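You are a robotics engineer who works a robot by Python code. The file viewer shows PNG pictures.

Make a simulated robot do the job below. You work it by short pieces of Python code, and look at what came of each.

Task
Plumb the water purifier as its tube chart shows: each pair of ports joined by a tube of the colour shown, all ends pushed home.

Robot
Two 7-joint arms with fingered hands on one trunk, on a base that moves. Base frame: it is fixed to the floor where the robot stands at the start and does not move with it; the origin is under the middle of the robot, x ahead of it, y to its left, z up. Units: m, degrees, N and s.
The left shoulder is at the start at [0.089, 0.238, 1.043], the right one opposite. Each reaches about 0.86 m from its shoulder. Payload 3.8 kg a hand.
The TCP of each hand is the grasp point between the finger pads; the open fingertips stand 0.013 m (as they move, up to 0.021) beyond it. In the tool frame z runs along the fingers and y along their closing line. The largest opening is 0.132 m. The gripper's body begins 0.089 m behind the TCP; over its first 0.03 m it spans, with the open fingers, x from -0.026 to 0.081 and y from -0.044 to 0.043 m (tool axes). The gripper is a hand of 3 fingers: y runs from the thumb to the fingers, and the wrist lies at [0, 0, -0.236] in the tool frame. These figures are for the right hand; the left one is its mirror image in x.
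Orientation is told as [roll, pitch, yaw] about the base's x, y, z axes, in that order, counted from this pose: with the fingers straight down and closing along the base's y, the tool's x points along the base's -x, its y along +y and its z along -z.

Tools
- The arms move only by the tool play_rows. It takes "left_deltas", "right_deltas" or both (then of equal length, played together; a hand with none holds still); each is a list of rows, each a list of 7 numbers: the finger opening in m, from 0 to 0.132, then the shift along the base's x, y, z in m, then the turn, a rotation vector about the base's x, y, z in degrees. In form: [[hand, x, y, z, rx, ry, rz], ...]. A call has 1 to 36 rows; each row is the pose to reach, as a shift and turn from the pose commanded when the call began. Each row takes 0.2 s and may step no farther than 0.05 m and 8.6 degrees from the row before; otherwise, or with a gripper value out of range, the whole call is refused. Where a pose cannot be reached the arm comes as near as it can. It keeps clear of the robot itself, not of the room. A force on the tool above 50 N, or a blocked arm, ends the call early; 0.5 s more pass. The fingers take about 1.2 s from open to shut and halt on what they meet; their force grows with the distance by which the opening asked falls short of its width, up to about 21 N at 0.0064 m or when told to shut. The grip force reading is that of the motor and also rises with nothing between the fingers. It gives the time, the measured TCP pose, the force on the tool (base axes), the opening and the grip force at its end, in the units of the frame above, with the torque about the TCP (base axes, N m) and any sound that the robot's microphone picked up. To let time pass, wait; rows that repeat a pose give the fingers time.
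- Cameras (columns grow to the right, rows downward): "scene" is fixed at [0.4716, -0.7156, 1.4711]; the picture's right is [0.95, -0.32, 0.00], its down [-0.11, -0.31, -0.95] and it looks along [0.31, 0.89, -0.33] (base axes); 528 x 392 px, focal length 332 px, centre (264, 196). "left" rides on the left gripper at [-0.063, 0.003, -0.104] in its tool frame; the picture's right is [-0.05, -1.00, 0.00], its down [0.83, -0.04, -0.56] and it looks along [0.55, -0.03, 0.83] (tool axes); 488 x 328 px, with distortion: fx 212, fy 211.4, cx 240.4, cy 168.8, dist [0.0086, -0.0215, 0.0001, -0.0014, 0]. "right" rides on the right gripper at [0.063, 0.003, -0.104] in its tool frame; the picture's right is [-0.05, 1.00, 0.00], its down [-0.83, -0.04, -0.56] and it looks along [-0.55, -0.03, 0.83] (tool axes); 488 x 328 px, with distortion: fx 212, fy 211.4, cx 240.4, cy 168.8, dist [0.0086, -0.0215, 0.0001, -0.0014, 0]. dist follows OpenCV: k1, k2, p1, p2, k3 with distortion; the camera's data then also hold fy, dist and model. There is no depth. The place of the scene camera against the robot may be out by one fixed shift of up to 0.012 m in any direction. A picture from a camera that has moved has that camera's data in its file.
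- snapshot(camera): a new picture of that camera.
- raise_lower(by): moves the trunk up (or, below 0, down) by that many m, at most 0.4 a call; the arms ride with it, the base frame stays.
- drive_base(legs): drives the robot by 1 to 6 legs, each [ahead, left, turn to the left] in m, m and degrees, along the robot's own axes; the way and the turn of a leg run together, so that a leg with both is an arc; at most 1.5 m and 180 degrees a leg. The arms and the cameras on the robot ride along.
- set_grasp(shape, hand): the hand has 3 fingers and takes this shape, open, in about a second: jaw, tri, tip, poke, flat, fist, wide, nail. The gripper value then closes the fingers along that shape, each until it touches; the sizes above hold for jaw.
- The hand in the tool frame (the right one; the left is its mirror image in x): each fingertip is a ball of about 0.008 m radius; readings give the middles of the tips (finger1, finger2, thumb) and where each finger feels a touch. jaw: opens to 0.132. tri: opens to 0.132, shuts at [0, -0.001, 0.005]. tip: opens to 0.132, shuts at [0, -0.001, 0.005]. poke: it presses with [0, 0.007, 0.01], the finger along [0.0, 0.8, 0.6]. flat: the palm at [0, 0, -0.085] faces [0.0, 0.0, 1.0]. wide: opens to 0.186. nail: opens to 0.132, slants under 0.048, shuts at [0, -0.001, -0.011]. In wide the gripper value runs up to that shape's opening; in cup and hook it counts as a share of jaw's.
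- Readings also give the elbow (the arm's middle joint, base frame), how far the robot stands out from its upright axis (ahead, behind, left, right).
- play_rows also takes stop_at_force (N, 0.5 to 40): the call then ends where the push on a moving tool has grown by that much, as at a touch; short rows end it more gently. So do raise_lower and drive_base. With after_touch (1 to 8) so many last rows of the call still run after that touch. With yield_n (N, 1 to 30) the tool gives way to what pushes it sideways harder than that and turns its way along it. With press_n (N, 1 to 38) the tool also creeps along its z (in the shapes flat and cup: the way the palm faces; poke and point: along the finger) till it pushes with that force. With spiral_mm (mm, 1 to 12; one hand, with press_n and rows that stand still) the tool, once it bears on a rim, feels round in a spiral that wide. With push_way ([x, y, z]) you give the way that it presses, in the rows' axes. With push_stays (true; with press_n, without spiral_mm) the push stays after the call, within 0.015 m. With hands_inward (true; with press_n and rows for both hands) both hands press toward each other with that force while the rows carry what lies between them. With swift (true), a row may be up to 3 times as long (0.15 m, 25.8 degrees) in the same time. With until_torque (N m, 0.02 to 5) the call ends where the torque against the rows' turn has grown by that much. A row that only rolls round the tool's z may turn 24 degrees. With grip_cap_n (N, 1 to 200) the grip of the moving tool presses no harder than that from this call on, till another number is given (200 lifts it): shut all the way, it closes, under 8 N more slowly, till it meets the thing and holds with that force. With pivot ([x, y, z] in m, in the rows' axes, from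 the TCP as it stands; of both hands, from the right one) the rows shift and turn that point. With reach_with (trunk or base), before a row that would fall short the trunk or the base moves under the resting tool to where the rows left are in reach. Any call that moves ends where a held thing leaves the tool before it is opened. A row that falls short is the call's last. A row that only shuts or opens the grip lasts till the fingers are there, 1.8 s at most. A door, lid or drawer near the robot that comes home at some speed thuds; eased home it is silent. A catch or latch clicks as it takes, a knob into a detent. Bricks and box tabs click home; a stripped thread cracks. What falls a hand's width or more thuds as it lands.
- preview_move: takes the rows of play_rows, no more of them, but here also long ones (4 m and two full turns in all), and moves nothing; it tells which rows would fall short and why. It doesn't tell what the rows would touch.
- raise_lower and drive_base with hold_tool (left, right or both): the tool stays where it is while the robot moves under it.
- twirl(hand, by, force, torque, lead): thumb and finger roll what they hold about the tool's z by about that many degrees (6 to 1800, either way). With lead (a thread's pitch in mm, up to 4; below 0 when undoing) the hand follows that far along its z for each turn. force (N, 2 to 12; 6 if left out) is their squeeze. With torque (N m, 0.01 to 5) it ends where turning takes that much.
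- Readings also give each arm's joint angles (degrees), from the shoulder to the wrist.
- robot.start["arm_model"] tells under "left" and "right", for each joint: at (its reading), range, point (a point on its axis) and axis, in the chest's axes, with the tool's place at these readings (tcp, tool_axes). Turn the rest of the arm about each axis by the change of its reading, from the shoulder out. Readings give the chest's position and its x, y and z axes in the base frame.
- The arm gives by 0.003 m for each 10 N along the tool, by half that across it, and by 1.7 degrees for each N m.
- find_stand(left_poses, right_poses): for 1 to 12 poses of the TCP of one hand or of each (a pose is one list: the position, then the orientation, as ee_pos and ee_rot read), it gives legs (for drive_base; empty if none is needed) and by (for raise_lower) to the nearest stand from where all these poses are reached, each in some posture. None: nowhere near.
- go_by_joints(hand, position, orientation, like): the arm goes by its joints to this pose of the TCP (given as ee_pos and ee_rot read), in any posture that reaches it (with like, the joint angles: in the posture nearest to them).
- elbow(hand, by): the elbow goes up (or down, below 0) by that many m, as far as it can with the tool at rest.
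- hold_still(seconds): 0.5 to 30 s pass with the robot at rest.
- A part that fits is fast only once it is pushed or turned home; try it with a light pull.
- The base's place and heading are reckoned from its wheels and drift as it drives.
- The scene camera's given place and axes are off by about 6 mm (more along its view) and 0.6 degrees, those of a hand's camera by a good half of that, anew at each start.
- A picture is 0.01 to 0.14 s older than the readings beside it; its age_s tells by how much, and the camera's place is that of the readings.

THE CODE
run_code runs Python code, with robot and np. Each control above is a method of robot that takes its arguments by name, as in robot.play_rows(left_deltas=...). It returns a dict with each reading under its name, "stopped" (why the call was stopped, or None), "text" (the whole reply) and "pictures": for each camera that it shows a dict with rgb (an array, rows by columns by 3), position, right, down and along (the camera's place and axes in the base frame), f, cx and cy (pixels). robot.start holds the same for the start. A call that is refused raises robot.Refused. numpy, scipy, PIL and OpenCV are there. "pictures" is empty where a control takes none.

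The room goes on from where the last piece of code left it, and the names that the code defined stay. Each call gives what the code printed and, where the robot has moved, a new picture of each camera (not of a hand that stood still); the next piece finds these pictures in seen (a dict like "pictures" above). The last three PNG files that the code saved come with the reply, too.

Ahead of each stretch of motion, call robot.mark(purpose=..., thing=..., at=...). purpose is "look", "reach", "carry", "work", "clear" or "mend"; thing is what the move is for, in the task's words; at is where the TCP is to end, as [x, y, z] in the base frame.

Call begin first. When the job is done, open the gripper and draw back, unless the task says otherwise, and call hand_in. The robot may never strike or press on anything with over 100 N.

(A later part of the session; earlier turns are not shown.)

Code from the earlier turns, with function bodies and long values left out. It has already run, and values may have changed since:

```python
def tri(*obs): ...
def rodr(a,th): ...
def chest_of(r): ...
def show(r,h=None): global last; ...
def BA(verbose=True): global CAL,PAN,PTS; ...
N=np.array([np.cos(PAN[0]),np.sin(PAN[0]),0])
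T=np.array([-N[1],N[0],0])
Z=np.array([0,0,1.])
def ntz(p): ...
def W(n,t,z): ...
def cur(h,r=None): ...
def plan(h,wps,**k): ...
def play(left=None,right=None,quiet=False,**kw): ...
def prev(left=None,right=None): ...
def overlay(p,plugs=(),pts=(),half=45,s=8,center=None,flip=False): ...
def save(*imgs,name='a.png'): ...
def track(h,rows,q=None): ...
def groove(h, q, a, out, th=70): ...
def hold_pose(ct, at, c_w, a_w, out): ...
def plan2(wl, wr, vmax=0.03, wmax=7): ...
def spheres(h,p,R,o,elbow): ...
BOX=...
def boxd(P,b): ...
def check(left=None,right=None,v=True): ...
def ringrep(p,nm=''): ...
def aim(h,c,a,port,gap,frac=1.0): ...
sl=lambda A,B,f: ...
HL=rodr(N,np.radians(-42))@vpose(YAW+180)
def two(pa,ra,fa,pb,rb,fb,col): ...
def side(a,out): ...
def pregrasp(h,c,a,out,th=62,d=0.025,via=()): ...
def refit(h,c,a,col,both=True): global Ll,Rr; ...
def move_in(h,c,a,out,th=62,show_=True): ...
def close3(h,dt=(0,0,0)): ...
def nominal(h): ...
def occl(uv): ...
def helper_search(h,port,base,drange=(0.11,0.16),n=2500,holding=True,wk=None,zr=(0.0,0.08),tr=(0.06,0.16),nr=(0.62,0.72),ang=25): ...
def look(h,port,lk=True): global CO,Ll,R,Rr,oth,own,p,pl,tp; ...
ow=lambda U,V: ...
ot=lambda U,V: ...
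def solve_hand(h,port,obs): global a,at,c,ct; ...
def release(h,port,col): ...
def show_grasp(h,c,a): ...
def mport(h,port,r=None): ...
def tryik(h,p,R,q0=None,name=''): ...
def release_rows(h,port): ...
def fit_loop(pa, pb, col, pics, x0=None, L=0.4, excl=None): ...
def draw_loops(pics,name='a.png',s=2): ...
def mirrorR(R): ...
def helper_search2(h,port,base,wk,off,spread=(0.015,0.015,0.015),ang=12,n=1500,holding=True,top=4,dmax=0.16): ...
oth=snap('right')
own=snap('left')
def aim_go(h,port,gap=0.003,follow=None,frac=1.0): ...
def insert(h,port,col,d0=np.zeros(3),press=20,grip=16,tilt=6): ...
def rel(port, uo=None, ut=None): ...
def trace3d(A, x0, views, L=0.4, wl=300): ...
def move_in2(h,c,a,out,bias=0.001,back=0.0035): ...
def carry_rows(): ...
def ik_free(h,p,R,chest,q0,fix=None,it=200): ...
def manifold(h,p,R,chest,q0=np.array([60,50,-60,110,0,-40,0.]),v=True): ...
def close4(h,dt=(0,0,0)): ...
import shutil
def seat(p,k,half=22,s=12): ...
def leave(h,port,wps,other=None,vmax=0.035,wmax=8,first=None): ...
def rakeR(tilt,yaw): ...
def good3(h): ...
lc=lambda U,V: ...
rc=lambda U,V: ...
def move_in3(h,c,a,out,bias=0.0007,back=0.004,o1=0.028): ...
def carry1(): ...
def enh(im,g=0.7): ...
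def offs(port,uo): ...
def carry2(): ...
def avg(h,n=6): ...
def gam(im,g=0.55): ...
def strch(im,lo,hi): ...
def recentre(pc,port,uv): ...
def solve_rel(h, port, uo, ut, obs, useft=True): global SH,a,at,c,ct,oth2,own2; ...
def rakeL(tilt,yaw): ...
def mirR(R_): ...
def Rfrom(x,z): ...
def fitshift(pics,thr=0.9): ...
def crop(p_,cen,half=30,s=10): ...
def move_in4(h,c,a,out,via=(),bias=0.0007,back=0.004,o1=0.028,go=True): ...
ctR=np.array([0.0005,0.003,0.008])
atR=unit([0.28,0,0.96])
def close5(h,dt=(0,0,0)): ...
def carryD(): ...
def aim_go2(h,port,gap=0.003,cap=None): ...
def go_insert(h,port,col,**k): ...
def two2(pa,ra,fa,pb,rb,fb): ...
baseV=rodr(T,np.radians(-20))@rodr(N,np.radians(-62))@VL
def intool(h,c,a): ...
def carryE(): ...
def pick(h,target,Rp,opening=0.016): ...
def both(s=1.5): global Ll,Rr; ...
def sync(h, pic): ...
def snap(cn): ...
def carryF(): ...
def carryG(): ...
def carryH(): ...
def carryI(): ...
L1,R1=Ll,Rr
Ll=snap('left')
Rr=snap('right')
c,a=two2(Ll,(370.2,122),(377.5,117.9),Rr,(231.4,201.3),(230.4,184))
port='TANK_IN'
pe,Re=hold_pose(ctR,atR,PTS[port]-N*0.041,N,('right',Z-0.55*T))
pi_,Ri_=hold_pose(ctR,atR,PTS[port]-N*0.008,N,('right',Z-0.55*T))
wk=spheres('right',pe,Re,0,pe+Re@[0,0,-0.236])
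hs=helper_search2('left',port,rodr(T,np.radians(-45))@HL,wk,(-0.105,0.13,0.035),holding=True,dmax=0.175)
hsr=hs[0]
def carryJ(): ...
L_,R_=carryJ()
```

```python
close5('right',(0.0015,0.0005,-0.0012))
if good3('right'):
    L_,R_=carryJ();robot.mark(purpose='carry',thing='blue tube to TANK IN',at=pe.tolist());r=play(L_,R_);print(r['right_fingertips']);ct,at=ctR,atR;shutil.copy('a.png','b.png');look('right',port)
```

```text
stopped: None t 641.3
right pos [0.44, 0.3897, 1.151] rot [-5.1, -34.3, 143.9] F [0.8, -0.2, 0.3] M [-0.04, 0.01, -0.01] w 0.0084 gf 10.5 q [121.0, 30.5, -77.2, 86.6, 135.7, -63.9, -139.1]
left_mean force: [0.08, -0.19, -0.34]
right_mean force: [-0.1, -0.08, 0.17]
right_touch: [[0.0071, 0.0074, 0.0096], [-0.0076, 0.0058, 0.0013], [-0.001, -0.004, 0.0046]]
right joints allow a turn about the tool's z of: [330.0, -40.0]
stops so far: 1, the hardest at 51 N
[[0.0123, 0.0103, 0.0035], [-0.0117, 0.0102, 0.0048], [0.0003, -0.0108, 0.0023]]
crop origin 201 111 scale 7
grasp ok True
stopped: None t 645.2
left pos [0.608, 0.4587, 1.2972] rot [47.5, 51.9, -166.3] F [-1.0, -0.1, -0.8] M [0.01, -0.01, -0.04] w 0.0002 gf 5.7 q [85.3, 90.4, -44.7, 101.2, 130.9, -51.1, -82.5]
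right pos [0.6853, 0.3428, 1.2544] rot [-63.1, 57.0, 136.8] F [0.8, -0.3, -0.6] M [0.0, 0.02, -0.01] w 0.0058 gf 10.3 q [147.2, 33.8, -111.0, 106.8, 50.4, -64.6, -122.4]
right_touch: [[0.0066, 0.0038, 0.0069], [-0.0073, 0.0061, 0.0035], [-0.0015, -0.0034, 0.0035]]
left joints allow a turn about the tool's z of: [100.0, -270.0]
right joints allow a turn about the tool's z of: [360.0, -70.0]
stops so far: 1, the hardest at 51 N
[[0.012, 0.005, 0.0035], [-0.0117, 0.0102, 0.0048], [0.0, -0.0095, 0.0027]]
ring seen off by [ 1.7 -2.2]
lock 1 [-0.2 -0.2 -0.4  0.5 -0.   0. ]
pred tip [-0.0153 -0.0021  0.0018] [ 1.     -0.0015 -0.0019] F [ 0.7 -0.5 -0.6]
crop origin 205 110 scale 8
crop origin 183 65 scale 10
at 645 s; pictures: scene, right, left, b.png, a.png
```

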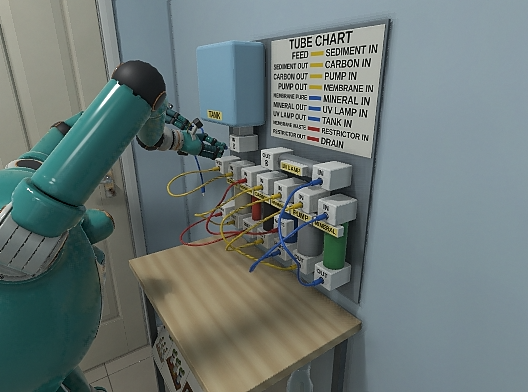

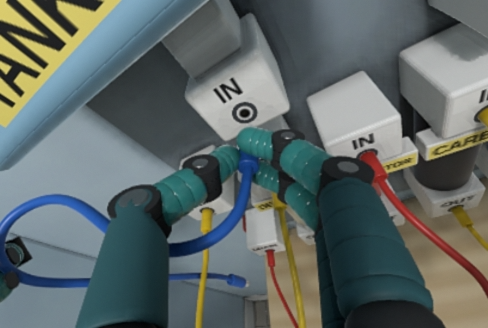

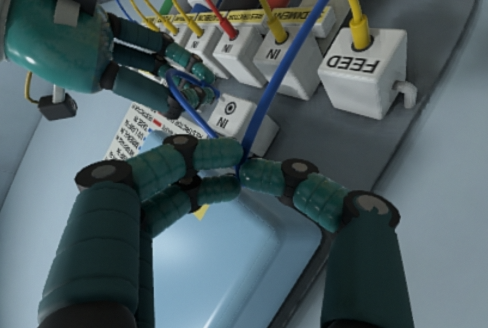

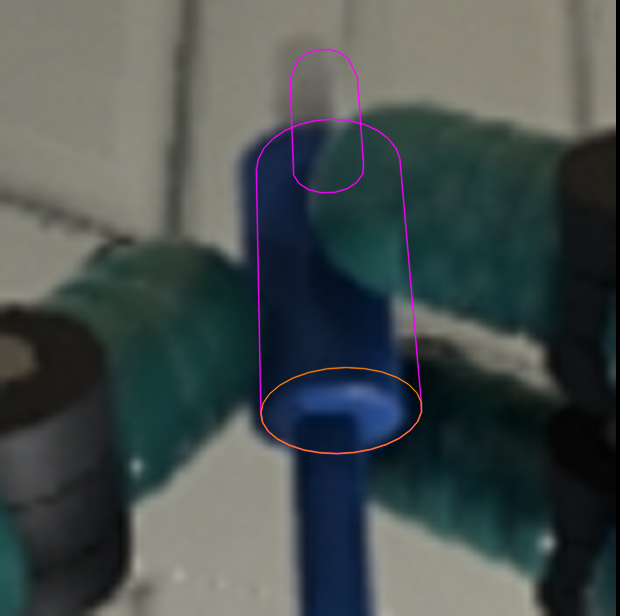

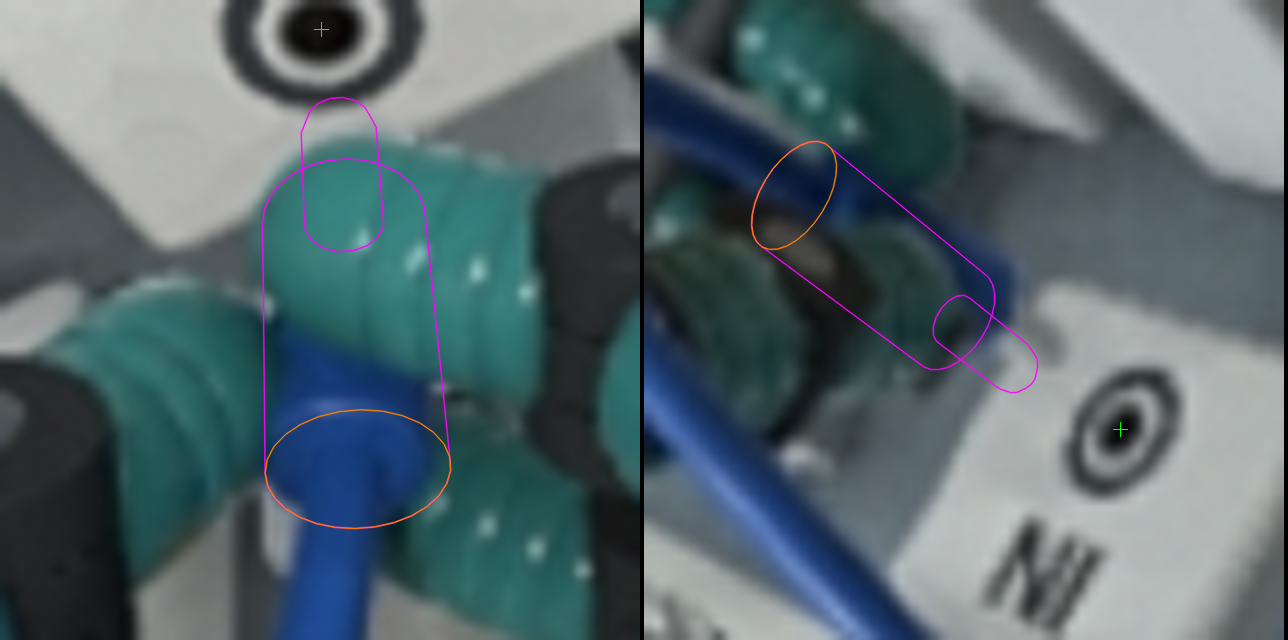

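```python
solve_rel('right',port,ow(321,29),ot(1122,431),[('o','rear',ow(348,458),0.6),('o','axis',ow(355,350),0.8),('t','front',ot(975,308),0.8),('t','ball',ot(1033,352),0.7)]);shutil.copy('a.png','b.png')
save(strch(overlay(own,[],[],half=40,s=8,center=(245,150)),110,190),strch(overlay(oth,[],[],half=32,s=10,center=CO),90,180),name='c.png')
if np.degrees(np.arccos(a@N))<14: aim_go2('right',port,gap=0.004,cap=7)
```

```text
res [ 0.2 -0.1  0.3 -0.2  0.3 -0.1 -0.3  0.3 -0.6 -0.5]
shift [-0.0001 -0.     -0.0001] in hand [-0.0003  0.0033  0.0102] [0.2306 0.0673 0.9707] dir [ 0.9963 -0.0358 -0.0786] tip [-0.0136 -0.0027 -0.0017]
crop origin 205 110 scale 8
crop origin 183 65 scale 10
crop origin 205 110 scale 8
crop origin 183 65 scale 10
right end q [ 146.   34. -113.  108.   42.  -66. -118.] ok True min|j6| 65.0 {'low': (0.039, 'kn', 2), 'tank': (0.028, 'kn', 2)} {}
rows 3 hand-hand (0.071, 'tip', 'kn', 0) TCP dist max/end 0.15 0.15
stopped: None t 646.4
right pos [0.6943, 0.3468, 1.253] rot [-69.9, 59.2, 133.1] F [0.8, 0.4, 0.0] M [0.0, -0.03, 0.01] w 0.0032 gf 7.2 q [145.5, 33.6, -112.5, 107.7, 42.3, -65.2, -119.0]
right_touch: [[0.0053, 0.0041, 0.0073], [-0.0075, 0.0066, 0.0049], [-0.0021, -0.0032, 0.0027]]
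right joints allow a turn about the tool's z of: [360.0, -80.0]
stops so far: 1, the hardest at 51 N
[[0.0118, 0.0048, 0.004], [-0.0118, 0.0113, 0.0052], [0.0, -0.0095, 0.0027]]
lock 1 [-0.2 -0.1 -0.8  1.   0.2  0.1]
pred tip [-0.0021  0.0008 -0.0008] [ 1.     -0.0008 -0.0052] F [0.9 0.2 0. ]
crop origin 205 110 scale 8
crop origin 192 69 scale 10
at 646 s; pictures: scene, right, b.png, c.png, a.png
```

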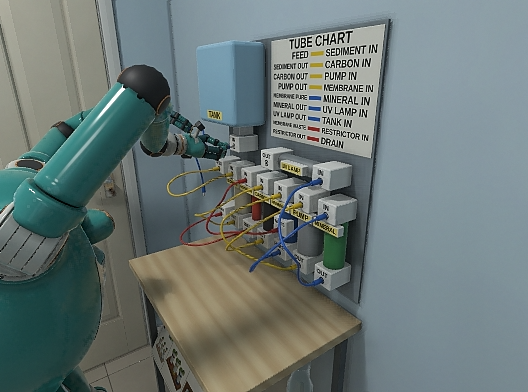

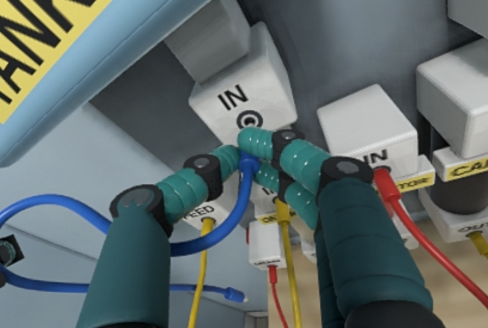

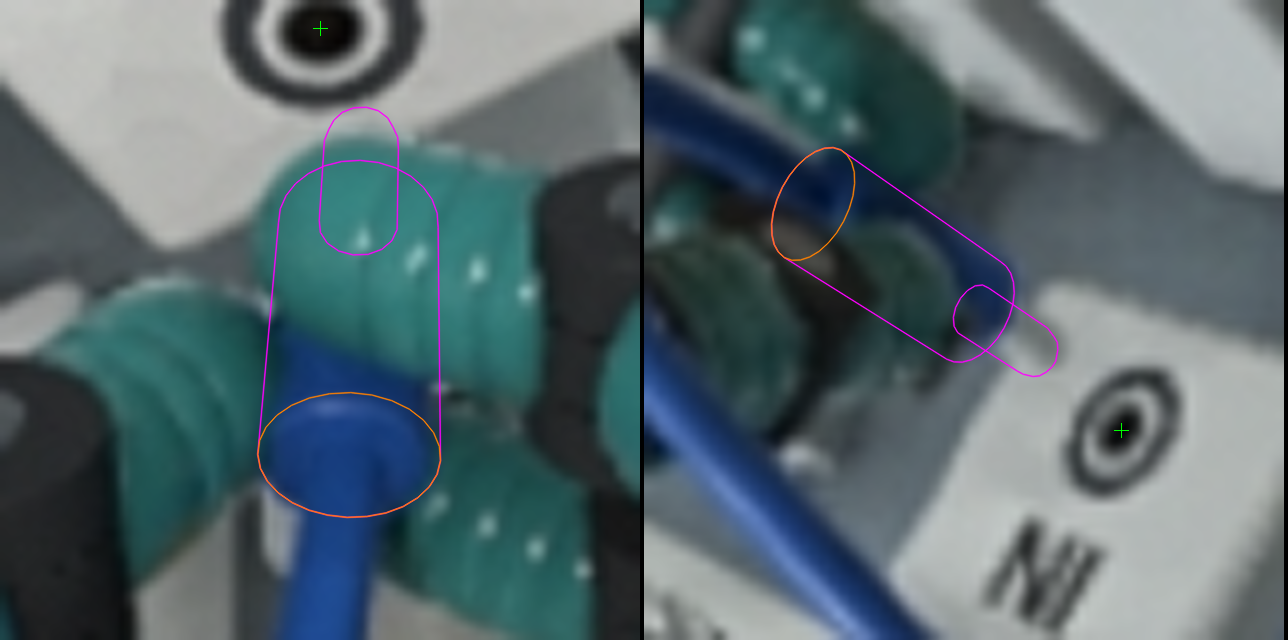

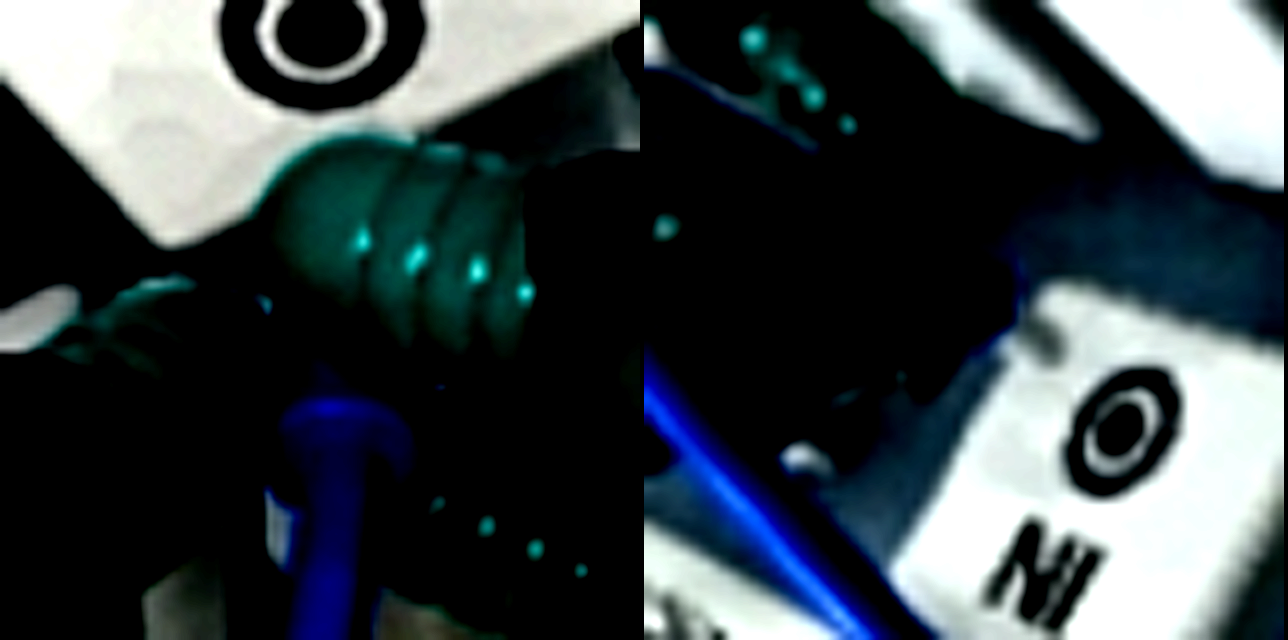

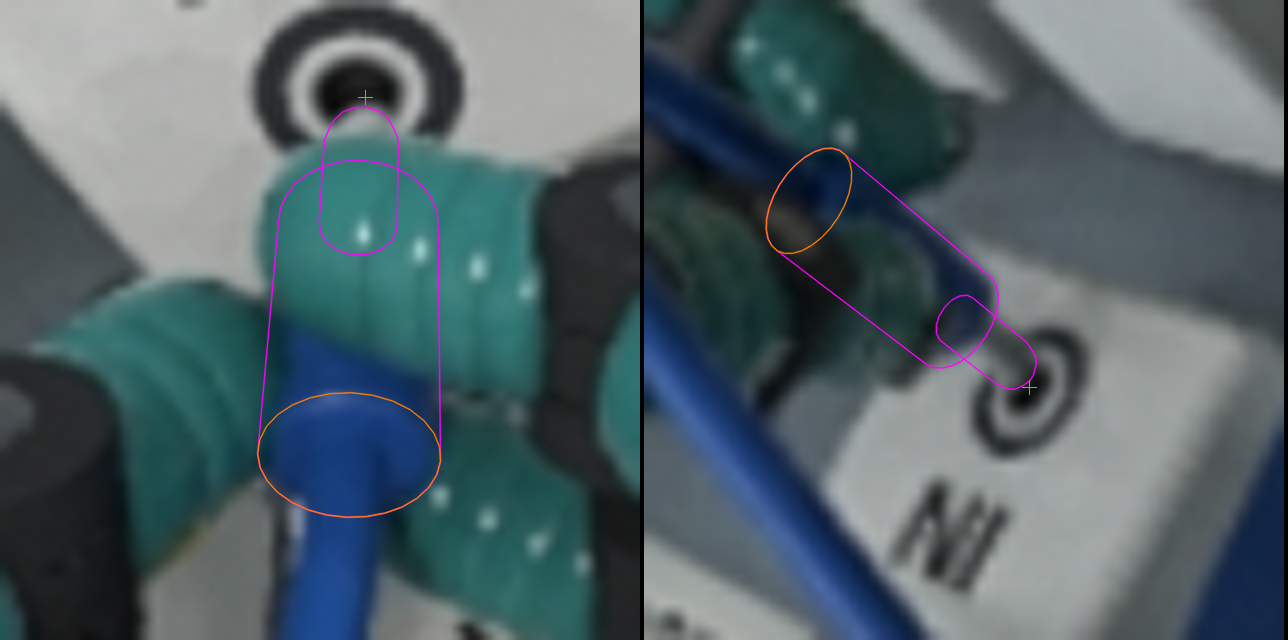

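```python
solve_rel('right',port,ow(358,90),ot(1030,392),[('o','rear',ow(350,455),0.6),('o','ball',ow(360,146),0.5),('t','front',ot(953,305),0.9),('t','ball',ot(1005,358),0.7)]);shutil.copy('a.png','b.png')
go_insert('right',port,'blue',press=20,grip=15,tilt=2)
```

```text
res [ 0.2  0.2  0.2  0.1 -0.1  1.1  0.4  0.1 -0.3  0.2 -0.5]
shift [-0.0004 -0.0004 -0.0008] in hand [0.0001 0.0034 0.0096] [0.2182 0.0622 0.9739] dir [ 0.9999  0.0099 -0.0139] tip [-0.003   0.0004 -0.0015]
crop origin 205 110 scale 8
crop origin 192 69 scale 10
d0 [-0.     -0.0004  0.0015]
stopped: stopped in row 5 (right hand): the force on the tool changed by as much as was asked; the commanded pose now lies on the row's line, as far along as the tool got t 647.9
right pos [0.7048, 0.3498, 1.2548] rot [-70.0, 59.2, 133.0] F [1.7, 0.9, -1.3] M [0.06, 0.03, -0.01] w 0.003 gf 7.1 q [144.8, 33.6, -112.8, 105.9, 42.0, -63.9, -120.0]
right_touch: [[0.0042, 0.004, 0.0052], [-0.0069, 0.0074, 0.0048], [-0.0015, -0.0036, 0.0033]]
right joints allow a turn about the tool's z of: [360.0, -80.0]
stops so far: 1, the hardest at 51 N
stopped in row 5 (right hand): the force on the tool changed by as much as was asked; the commanded pose now lies on the row's line, as far along as the tool got
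depth [0.0094 0.0026 0.0027] [[0.0124, 0.0048, 0.0031], [-0.0129, 0.0116, 0.006], [0.0, -0.0095, 0.0027]]
F [ 1.9  0.4 -1.3] Mport [ 0.059 -0.016 -0.03 ]
stopped: None t 650.2
right pos [0.7161, 0.3548, 1.2536] rot [-72.6, 59.8, 130.1] F [-14.0, -3.7, -1.7] M [-0.02, 0.06, -0.08] w 0.0022 gf 15.8 q [143.2, 31.9, -113.3, 102.4, 40.2, -63.6, -120.0]
left_mean force: [-0.39, 0.49, -0.23]
right_mean force: [-14.24, -2.93, -1.3]
right_touch: [[0.006, 0.0044, 0.002], [-0.007, 0.0064, 0.0018], [0.0022, -0.0008, 0.002]]
right joints allow a turn about the tool's z of: [360.0, -80.0]
heard: snap
stops so far: 1, the hardest at 51 N
depth [0.0217 0.0039 0.0024] [[0.0122, 0.0001, 0.0008], [-0.012, 0.0064, 0.0041], [-0.0002, -0.0063, 0.0015]]
F [-14.5   0.3  -1.7] Mport [-0.014 -0.042 -0.006]
stopped: None t 651.5
right pos [0.7139, 0.3547, 1.2536] rot [-73.0, 59.9, 129.5] F [3.2, 4.7, -0.3] M [0.0, 0.02, 0.05] w 0.0001 gf 11.9 q [143.7, 32.1, -113.1, 103.7, 40.4, -65.0, -119.5]
left_mean force: [-0.65, 0.45, -0.04]
right_mean force: [-0.14, 3.73, -0.1]
right_touch: [[0.0064, 0.0054, 0.0009], [-0.007, 0.0073, 0.0027], [0.0006, -0.0005, 0.003]]
right joints allow a turn about the tool's z of: [360.0, -80.0]
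stops so far: 1, the hardest at 51 N
pulled: depth [0.0196 0.0043 0.0025] F [ 4.4  3.6 -0.3]
True
pred tip [0.0178 0.0023 0.0023] [ 0.9998 -0.0086  0.0157] F [ 4.4  3.6 -0.3]
crop origin 205 110 scale 8
crop origin 201 77 scale 10
at 652 s; pictures: scene, right, b.png, a.png
```

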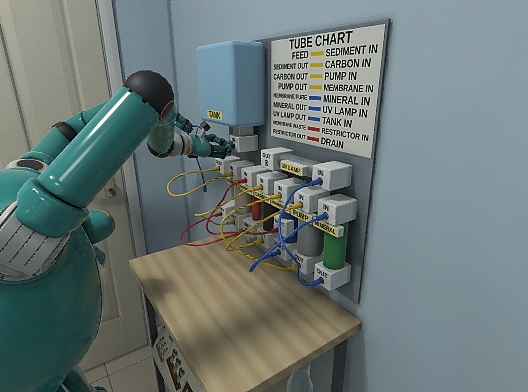

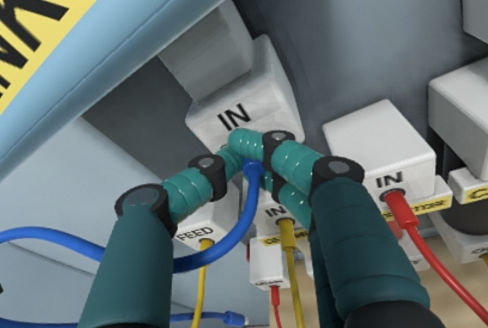

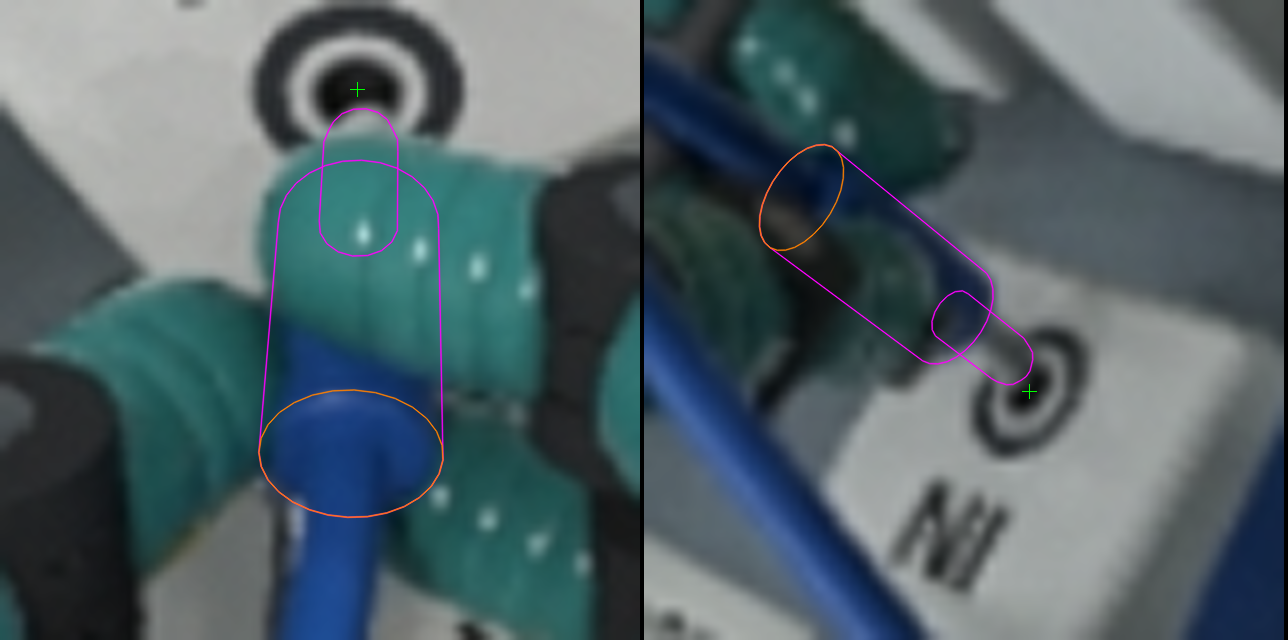

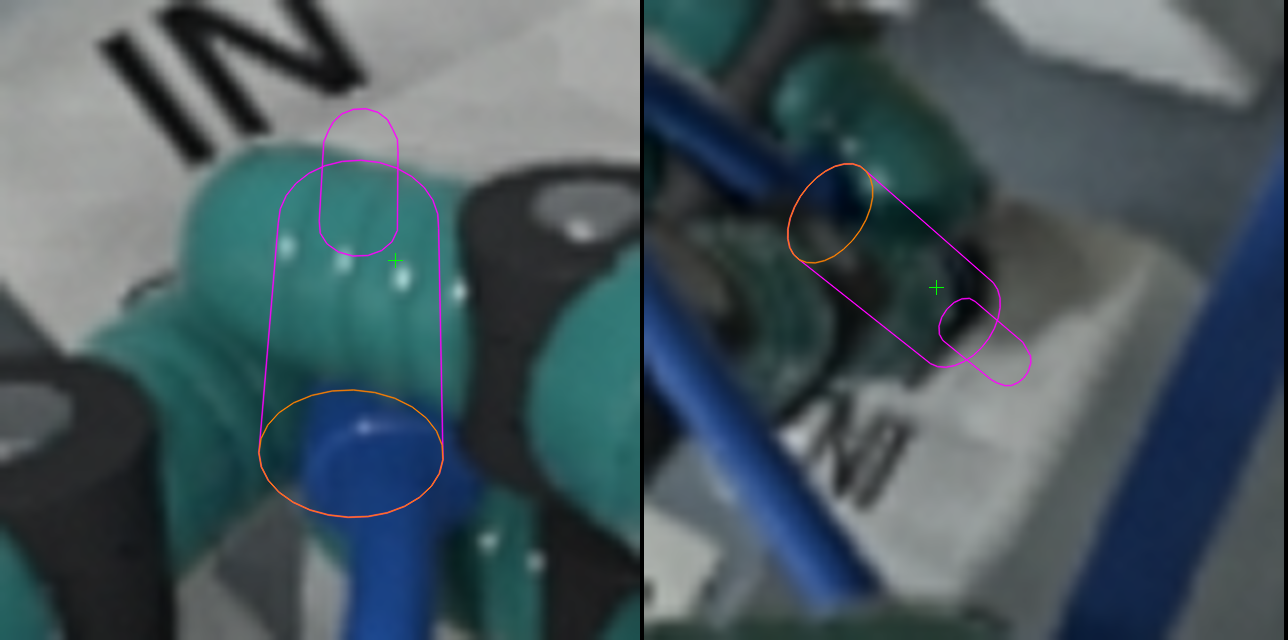

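```python
pL,RL=cur('left');pR,RR=cur('right');ch=chest_of(last)
Rh=rodr(T,np.radians(-3))@HL;ph=W(0.65,0.165,1.37);o2=-T-0.45*N
pg,Rg=groove('right',W(0.62,0.19,1.175),-Z,o2,th=58);pw=pg+side(-Z,o2)*0.08+Z*0.008
q=tryik('right',pg,Rg);tryik('left',ph,Rh)
wr=[(W(0.69,0.10,1.27),sl(RR,Rg,0.12),0.03),(W(0.625,0.09,1.235),sl(RR,Rg,0.62),0.03),(pw,Rg,0.03)]
wl=[(pL,RL,0),(pL+W(-0.012,0,0.02),sl(RL,Rh,0.12),0),(W(0.67,0.225,1.36),sl(RL,Rh,0.62),0),(ph,Rh,0)]
rows=leave('right',port,wr,wl,first=-N*0.028+RR[:,0]*0.012-T*0.006);rows['right'][1][0]=0.024;check(**rows);r=prev(**rows);print([(t[1],round(t[0][3]),round(t[0][5])) for t in track('right',rows['right'])][::2])
if 'every row' in r['text']:
    robot.mark(purpose='reach',thing='other end of the blue tube',at=pw.tolist());r=play(**rows)
```

```text
right True [127.  43. -82.  99. 112. -57. -71.] margin 43.0 elbow [ 0.5  -0.22  1.37] wrist dist 0.448
 left True [118.  62. -56.  72. 134. -93. -35.] margin 22.0 elbow [0.47 0.47 1.35] wrist dist 0.536
sleeve in tool [-0.0011  0.0062  0.0058]
left end q [119.  63. -57.  72. 134. -93. -35.] ok True min|j6| 51.0 {} {}
right end q [132.  58. -87. 113. 118. -54. -73.] ok True min|j6| 54.0 {'low': (0.016, 'kn', 0), 'tank': (0.016, 'kn', 2)} {'low': (0.005, 'tip', 0)}
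rows 20 hand-hand (0.069, 'tip', 'kn', 0) TCP dist max/end 0.2 0.2
20 rows: every row is in reach
left fingertips at the last pose, as now bent (base frame): [[0.568, 0.335, 1.379], [0.591, 0.341, 1.381], [0.576, 0.35, 1.371]]
right fingertips at the last pose, as now bent (base frame): [[0.532, 0.26, 1.179], [0.528, 0.283, 1.19], [0.54, 0.27, 1.185]]
[(True, 104, -65), (True, 108, -67), (True, 117, -71), (True, 117, -73), (True, 114, -73), (True, 112, -72), (True, 110, -71), (True, 110, -68), (True, 110, -63), (True, 112, -56)]
stopped: None t 656.1
left pos [0.581, 0.3371, 1.3695] rot [41.9, 2.8, -164.3] F [-0.1, 0.2, 0.9] M [-0.02, -0.02, 0.02] w 0.0002 gf 5.9 q [118.3, 62.3, -56.8, 71.7, 134.2, -93.3, -35.3]
right pos [0.5333, 0.2697, 1.1872] rot [0.2, -31.8, 81.5] F [-0.4, 0.2, 0.0] M [0.01, 0.0, -0.02] w 0.0296 gf 0.1 q [131.9, 57.9, -87.8, 112.8, 118.5, -54.0, -73.9]
left joints allow a turn about the tool's z of: [150.0, -220.0]
right joints allow a turn about the tool's z of: [280.0, -100.0]
stops so far: 1, the hardest at 51 N
at 656 s; pictures: scene, right, left
```

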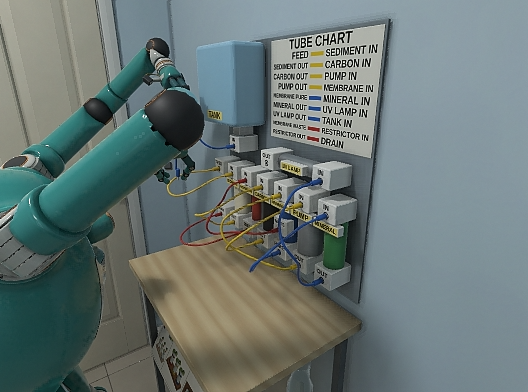

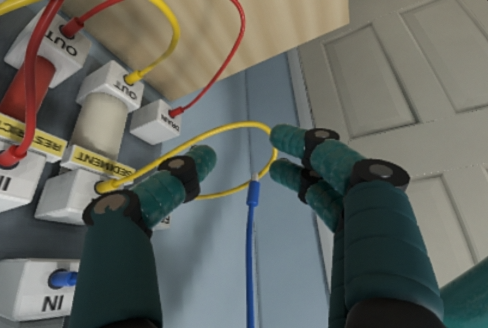

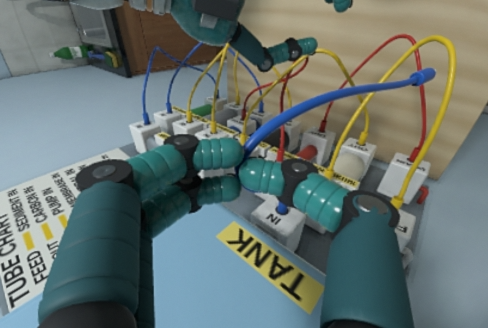

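```python
both()
```

```text
at 658 s; pictures: a.png
```

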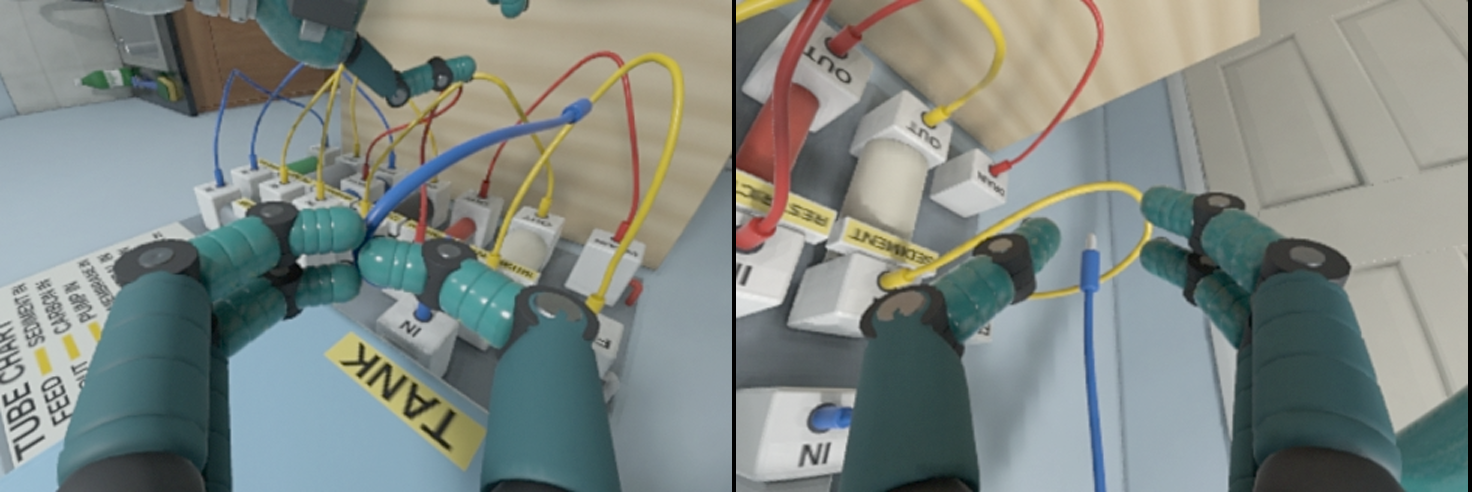

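```python
L1,R1=Ll,Rr;Ll=snap('left');Rr=snap('right');print((np.abs(Ll['rgb'].astype(int)-L1['rgb']).max(axis=2)>45).sum());save(enh(crop(Ll,(384,74),20,15)),enh(crop(Rr,(236,176),30,10)))
```

```text
0
crop origin 364 54 scale 15
crop origin 206 146 scale 10
at 658 s; pictures: a.png
```

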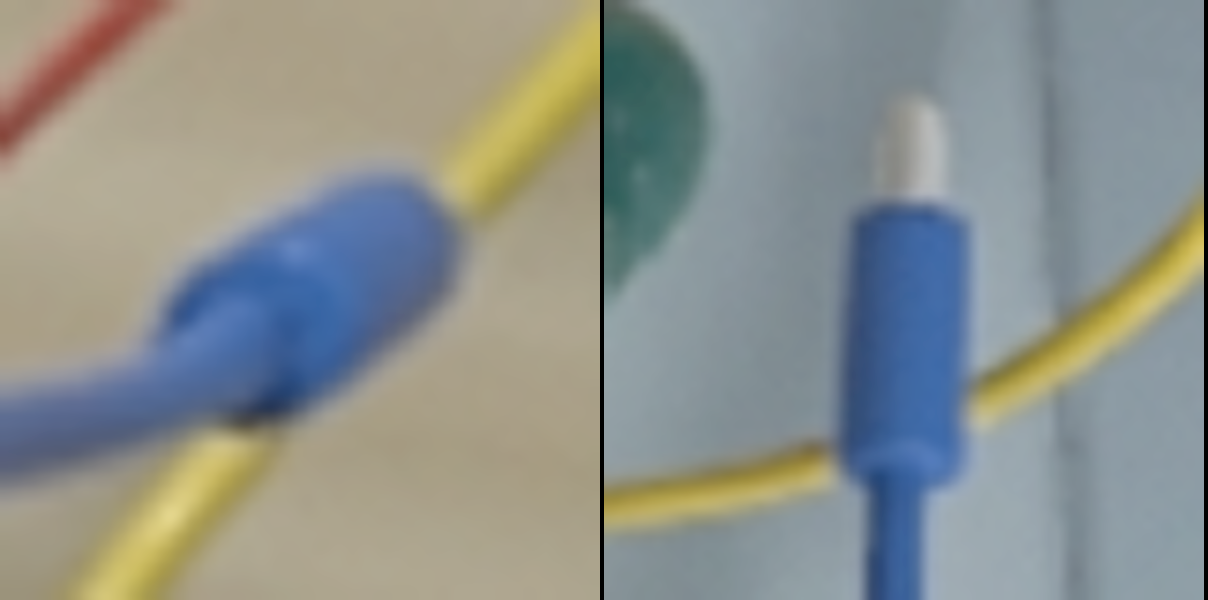

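```python
c,a=two2(Ll,(381.2,76.3),(389.2,71.2),Rr,(235.7,192.3),(236.8,168));shutil.copy('a.png','b.png')
port='UV_OUT';ch=chest_of(last)
pe,Re=hold_pose(ctR,atR,PTS[port]-N*0.041,N,('right',-T+0.5*Z));tryik('right',pe,Re)
wk=spheres('right',pe,Re,0,pe+Re@[0,0,-0.236])
hs=helper_search2('left',port,baseV,wk,(-0.085,0.155,0.07),holding=False,spread=(0.02,0.02,0.015))
move_in4('right',c,a,o2)
```

```text
res [ 0.6 -0.8  0.2 -0.4 -1.1  0.3 -0.3  0.1]
tri err [0.0005, 0.0005] [0.0002, 0.0002] len 0.026 c [0.6281 0.1873 1.1659] a [-0.0632  0.0496 -0.9968]
crop origin 360 48 scale 10
crop origin 210 154 scale 10
 right True [ 130.   73. -111.  132.   16.  -58.  -92.] margin 12.0 elbow [ 0.42 -0.36  1.37] wrist dist 0.309
helper [0.718 0.106 1.309] z [ 0.27 -0.88 -0.39] x [0.93 0.12 0.35] clear 26 view 61 [[245.0, 77.0], [248.0, 93.0], [252.0, 110.0]] [ 97.  66. -52.  92. 127. -51. -46.]
helper [0.721 0.115 1.314] z [ 0.23 -0.9  -0.38] x [0.92 0.08 0.38] clear 30 view 63 [[248.0, 75.0], [252.0, 91.0], [256.0, 108.0]] [ 96.  65. -49.  89. 131. -55. -53.]
helper [0.719 0.106 1.301] z [ 0.23 -0.92 -0.33] x [0.9  0.07 0.43] clear 26 view 62 [[250.0, 82.0], [255.0, 97.0], [260.0, 113.0]] [ 92.  64. -48.  92. 131. -50. -57.]
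helper [0.718 0.111 1.316] z [ 0.26 -0.88 -0.4 ] x [0.9  0.08 0.42] clear 30 view 62 [[246.0, 75.0], [251.0, 91.0], [255.0, 106.0]] [ 97.  65. -50.  91. 128. -54. -51.]
right end q [128.  45. -88.  97. 120. -52. -78.] ok True min|j6| 52.0 {} {}
rows 6 hand-hand (0.041, 'tip', 'body', 5) TCP dist max/end 0.201 0.199
6 rows: every row is in reach
right fingertips at the last pose, as now bent (base frame): [[0.532, 0.346, 1.163], [0.535, 0.366, 1.177], [0.58, 0.348, 1.168]]
stopped: None t 659.5
right pos [0.5572, 0.3493, 1.1729] rot [5.4, -33.3, 78.8] F [0.0, 0.2, 1.4] M [0.03, -0.03, 0.01] w 0.0183 gf 0.1 q [128.0, 44.9, -87.3, 97.0, 119.9, -52.4, -77.6]
right joints allow a turn about the tool's z of: [280.0, -100.0]
stops so far: 1, the hardest at 51 N
plug in tool [0.0019 0.0016 0.006 ] [ 0.5543 -0.0372  0.8315] axis at tips [0.0009 0.0017] s -0.0018 0.352
crop origin 200 105 scale 6
crop origin 355 47 scale 10
at 659 s; pictures: scene, right, b.png, a.png
```

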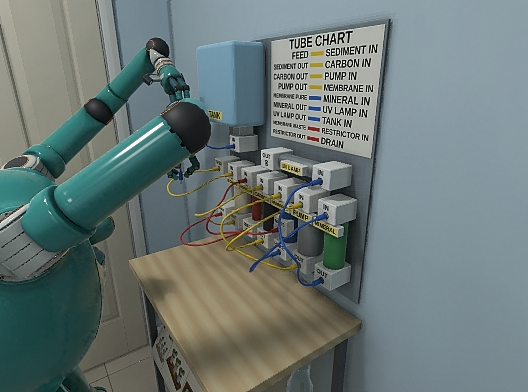

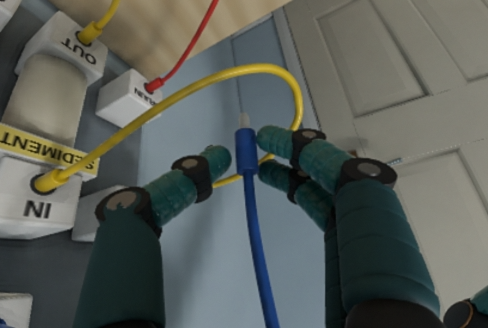

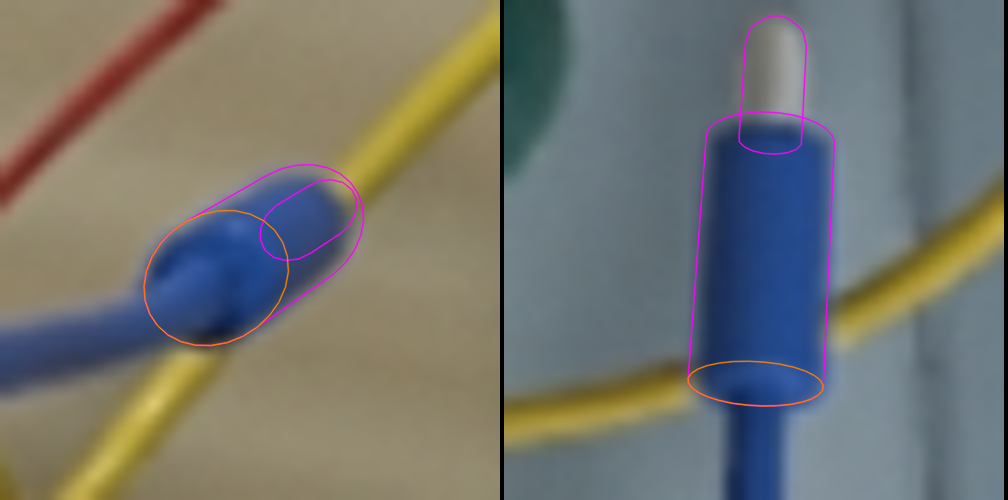

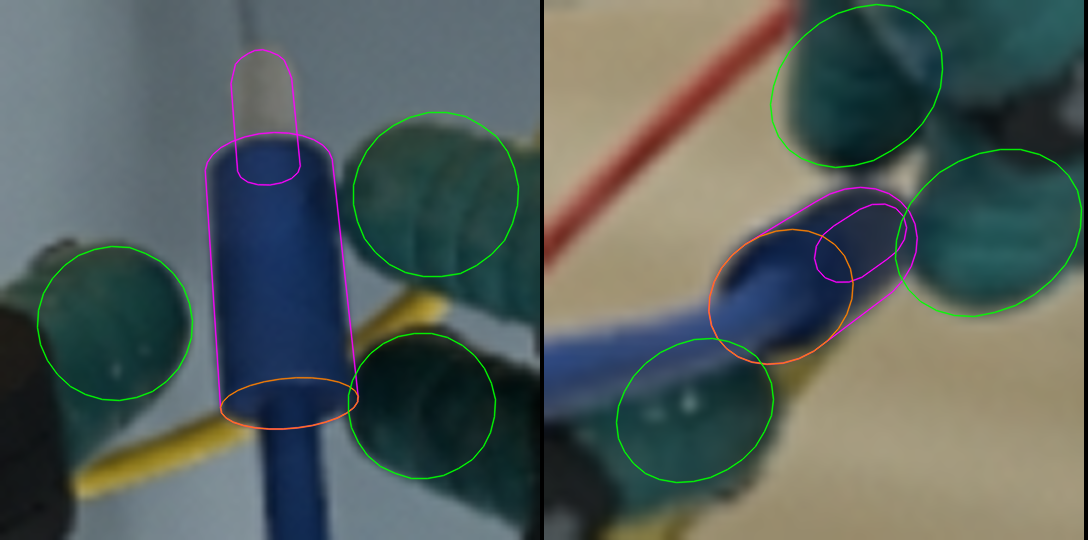

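```python
hsr=hs[1]
def carryK():
    pL,RL=cur('left');pR,RR=cur('right')
    wr=[(pR,RR,0),(pR+W(0.0,-0.02,0.015),sl(RR,Re,0.06),0),(W(0.65,0.07,1.215),sl(RR,Re,0.45),0),(W(0.69,-0.02,1.235),sl(RR,Re,0.88),0),(pe-N*0.035,Re,0),(pe,Re,0)]
    wl=[(pL-RL[:,2]*0.004,RL,0.032),(pL-RL[:,2]*0.04,RL,0.032),(W(0.665,0.215,1.39),sl(RL,hsr[1],0.3),0.02),(W(0.69,0.18,1.35),sl(RL,hsr[1],0.7),0.0),(hsr[0]+W(-0.008,0.025,0.01),hsr[1],0.0),(hsr[0],hsr[1],0.0)]
    L_,R_=plan2(wl,wr,vmax=0.035,wmax=8)
    L_=[[0.03,0,0,0,0,0,0]]+[[max(r[0],0.03) if i<2 else r[0]]+r[1:] for i,r in enumerate(L_)];R_=[[0,0,0,0,0,0,0]]+[[0]+r[1:] for r in R_]
    return L_,R_
L_,R_=carryK();check(L_,R_);r=prev(L_,R_);tk=track('right',R_);print([t[0].round().astype(int).tolist() for t in tk][::2])
if 'every row' in r['text'] and all(t[1] for t in tk) and min(abs(t[0][5]) for t in tk)>15:
    close5('right',(0.0008,0.0005,-0.0012))
    if good3('right'):
        L_,R_=carryK();robot.mark(purpose='carry',thing='blue tube to UV LAMP OUT',at=pe.tolist());r=play(L_,R_);print(r['right_fingertips']);ct,at=ctR,atR;shutil.copy('a.png','b.png');look('right',port)
```

```text
left end q [ 97.  66. -50.  90. 131. -54. -52.] ok True min|j6| 54.0 {'tank': (0.027, 'kn', 16)} {}
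right end q [ 134.   73. -113.  132.   16.  -58.  -91.] ok True min|j6| 52.0 {} {}
rows 17 hand-hand (0.039, 'tip', 'body', 0) TCP dist max/end 0.227 0.183
17 rows: every row is in reach
left fingertips at the last pose, as now bent (base frame): [[0.646, 0.309, 1.317], [0.667, 0.317, 1.325], [0.659, 0.321, 1.309]]
right fingertips at the last pose, as now bent (base frame): [[0.747, 0.148, 1.225], [0.735, 0.166, 1.215], [0.736, 0.17, 1.248]]
[[128, 45, -87, 97, 120, -52, -78], [132, 48, -88, 101, 116, -55, -79], [137, 52, -91, 107, 107, -57, -81], [141, 56, -94, 115, 96, -58, -82], [144, 60, -98, 123, 82, -59, -83], [145, 64, -102, 130, 66, -61, -84], [143, 68, -107, 137, 47, -64, -86], [138, 73, -112, 139, 25, -63, -90], [134, 73, -113, 132, 16, -58, -91]]
stopped: None t 661.3
right pos [0.5557, 0.3497, 1.174] rot [5.4, -33.3, 78.8] F [0.0, -1.4, -0.3] M [0.01, 0.01, 0.01] w 0.0094 gf 7.3 q [128.1, 45.1, -87.2, 97.1, 120.0, -52.4, -77.6]
left_mean force: [-0.35, 0.28, 0.08]
right_mean force: [-0.08, -0.06, -0.29]
right_touch: [[0.0082, 0.0071, 0.0053], [-0.0064, 0.0072, 0.0009], [0.0011, -0.0024, 0.0027]]
right joints allow a turn about the tool's z of: [280.0, -100.0]
stops so far: 1, the hardest at 51 N
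[[0.0115, 0.0116, 0.0054], [-0.0121, 0.0107, 0.0043], [-0.0009, -0.0103, 0.0036]]
crop origin 201 111 scale 7
grasp ok True
stopped: None t 666.0
left pos [0.6605, 0.3067, 1.3149] rot [66.3, 21.9, -159.2] F [0.5, 0.6, -0.7] M [0.0, 0.0, -0.01] w 0.0002 gf 6.1 q [96.6, 65.5, -49.6, 89.6, 130.9, -54.3, -51.9]
right pos [0.736, 0.1631, 1.2339] rot [-82.2, 25.7, 123.6] F [0.9, -0.1, 0.8] M [0.01, 0.0, -0.04] w 0.0085 gf 7.3 q [132.7, 72.2, -113.3, 131.8, 15.6, -58.3, -91.3]
right_touch: [[0.0082, 0.0066, 0.0057], [-0.0064, 0.0058, 0.0005], [0.0007, -0.0028, 0.003]]
left joints allow a turn about the tool's z of: [130.0, -240.0]
right joints allow a turn about the tool's z of: [360.0, -110.0]
stops so far: 1, the hardest at 51 N
[[0.0123, 0.0112, 0.0051], [-0.0119, 0.0103, 0.0046], [-0.0009, -0.0103, 0.0036]]
lock 1 [-0.4 -0.7  0.2  0.9 -0.7 -0.2]
pred tip [-0.0141 -0.0002 -0.0015] [ 1.     -0.0029  0.0011] F [ 0.8 -0.3  0.8]
crop origin 205 110 scale 8
crop origin 223 60 scale 10
at 666 s; pictures: scene, right, left, b.png, a.png
```

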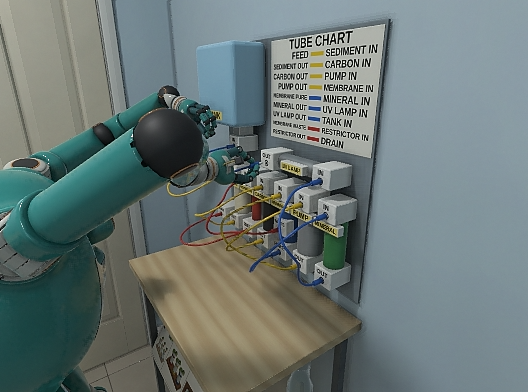

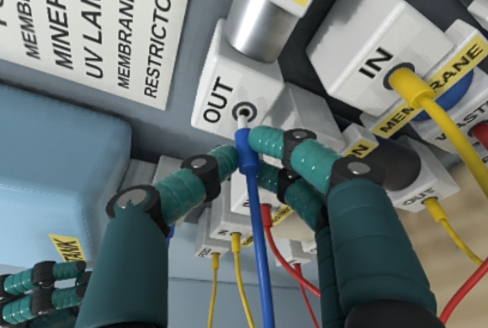

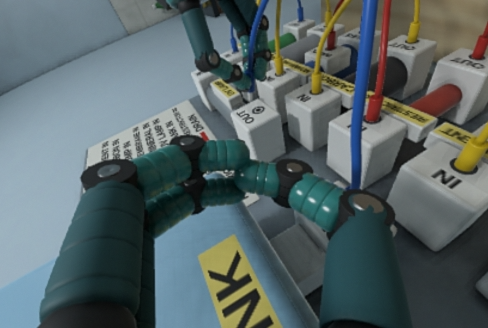

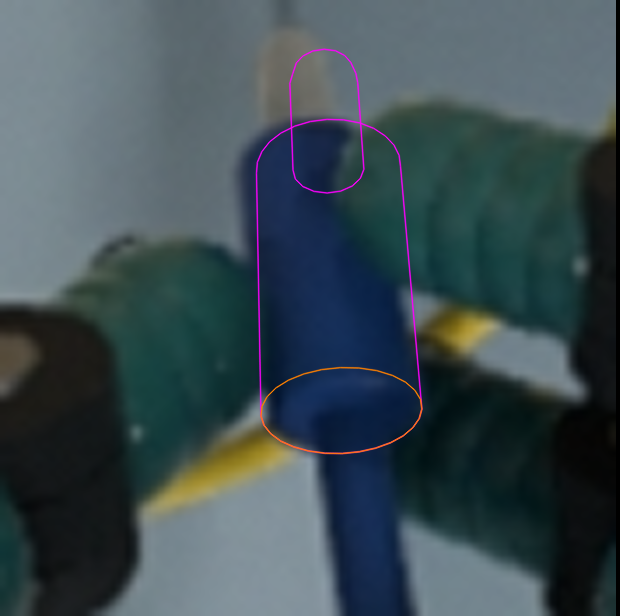

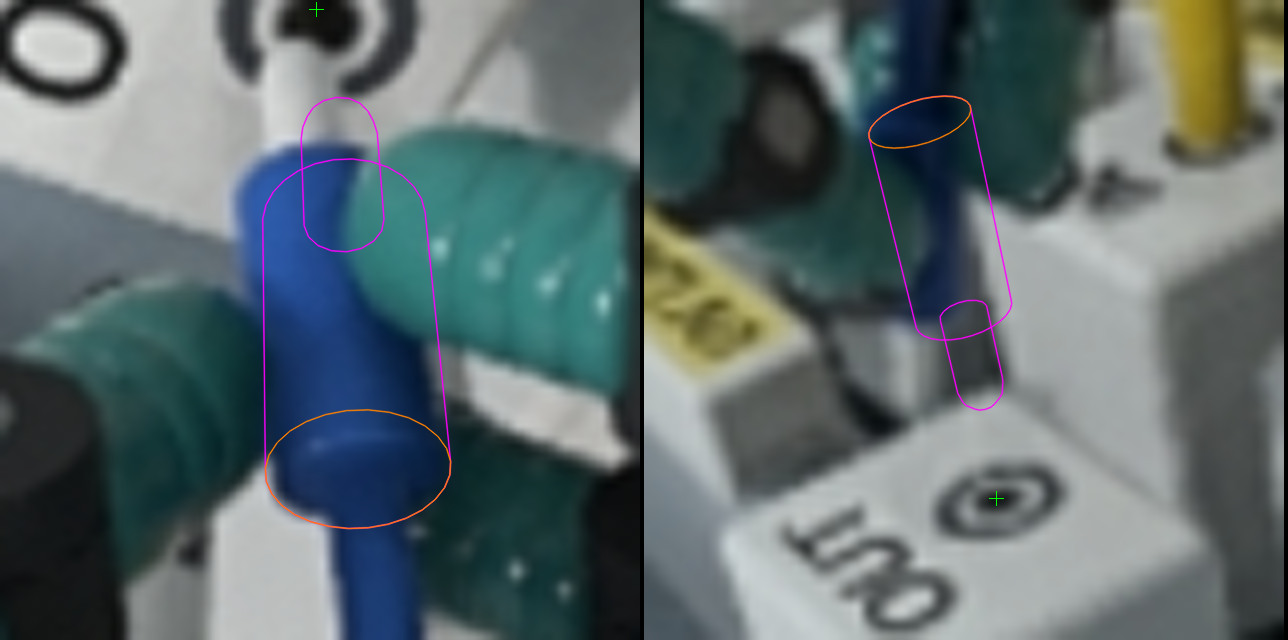

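```python
solve_rel('right',port,ow(318,18),ot(1000,500),[('o','rear',ow(360,468),0.6),('o','ball',ow(298,78),0.5),('t','front',ot(914,308),0.9),('t','ball',ot(912,380),0.8),('t','rear',ot(920,125),1.0)]);shutil.copy('a.png','b.png')
if np.degrees(np.arccos(a@N))<19:
    pn,Rn=aim('right',c,a,port,0.003);r=prev(right=plan('right',[(pn,Rn,0)],vmax=0.006,wmax=4))
    if 'every row' in r['text']: aim_go2('right',port,gap=0.003)
```

```text
res [ 0.2  0.7 -0.2 -0.6  0.5  0.5  1.1  0.7 -0.6 -0.6 -0.3  1.1 -0.2]
shift [ 0.0004 -0.0005  0.0003] in hand [0.0033 0.002  0.0062] [ 0.4467 -0.0927  0.8899] dir [ 0.9788 -0.1216  0.1647] tip [-0.0153 -0.0063  0.0056]
crop origin 205 110 scale 8
crop origin 223 60 scale 10
4 rows: every row is in reach
right fingertips at the last pose, as now bent (base frame): [[0.759, 0.158, 1.227], [0.742, 0.174, 1.22], [0.749, 0.175, 1.242]]
right end q [ 138.   76. -117.  125.   30.  -38. -101.] ok True min|j6| 38.0 {'low': (0.035, 'kn', 3)} {}
rows 4 hand-hand (0.126, 'tip', 'kn', 0) TCP dist max/end 0.184 0.184
stopped: None t 669.8
right pos [0.7464, 0.1664, 1.2329] rot [-73.0, 21.8, 134.4] F [0.0, 0.9, -0.2] M [0.0, -0.02, 0.0] w 0.0085 gf 7.5 q [137.4, 75.4, -116.0, 124.8, 29.0, -38.4, -100.8]
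right_touch: [[0.0069, 0.0065, 0.0055], [-0.0067, 0.0057, 0.0007], [0.0011, -0.003, 0.0024]]
right joints allow a turn about the tool's z of: [360.0, -100.0]
stops so far: 1, the hardest at 51 N
[[0.0123, 0.0112, 0.0051], [-0.0126, 0.0087, 0.0039], [-0.0009, -0.0103, 0.0036]]
pred tip [-0.0045  0.0022  0.0004] [1.     0.001  0.0044] F [ 0.2  0.9 -0.2]
crop origin 205 110 scale 8
crop origin 223 66 scale 10
at 670 s; pictures: scene, right, b.png, a.png
```

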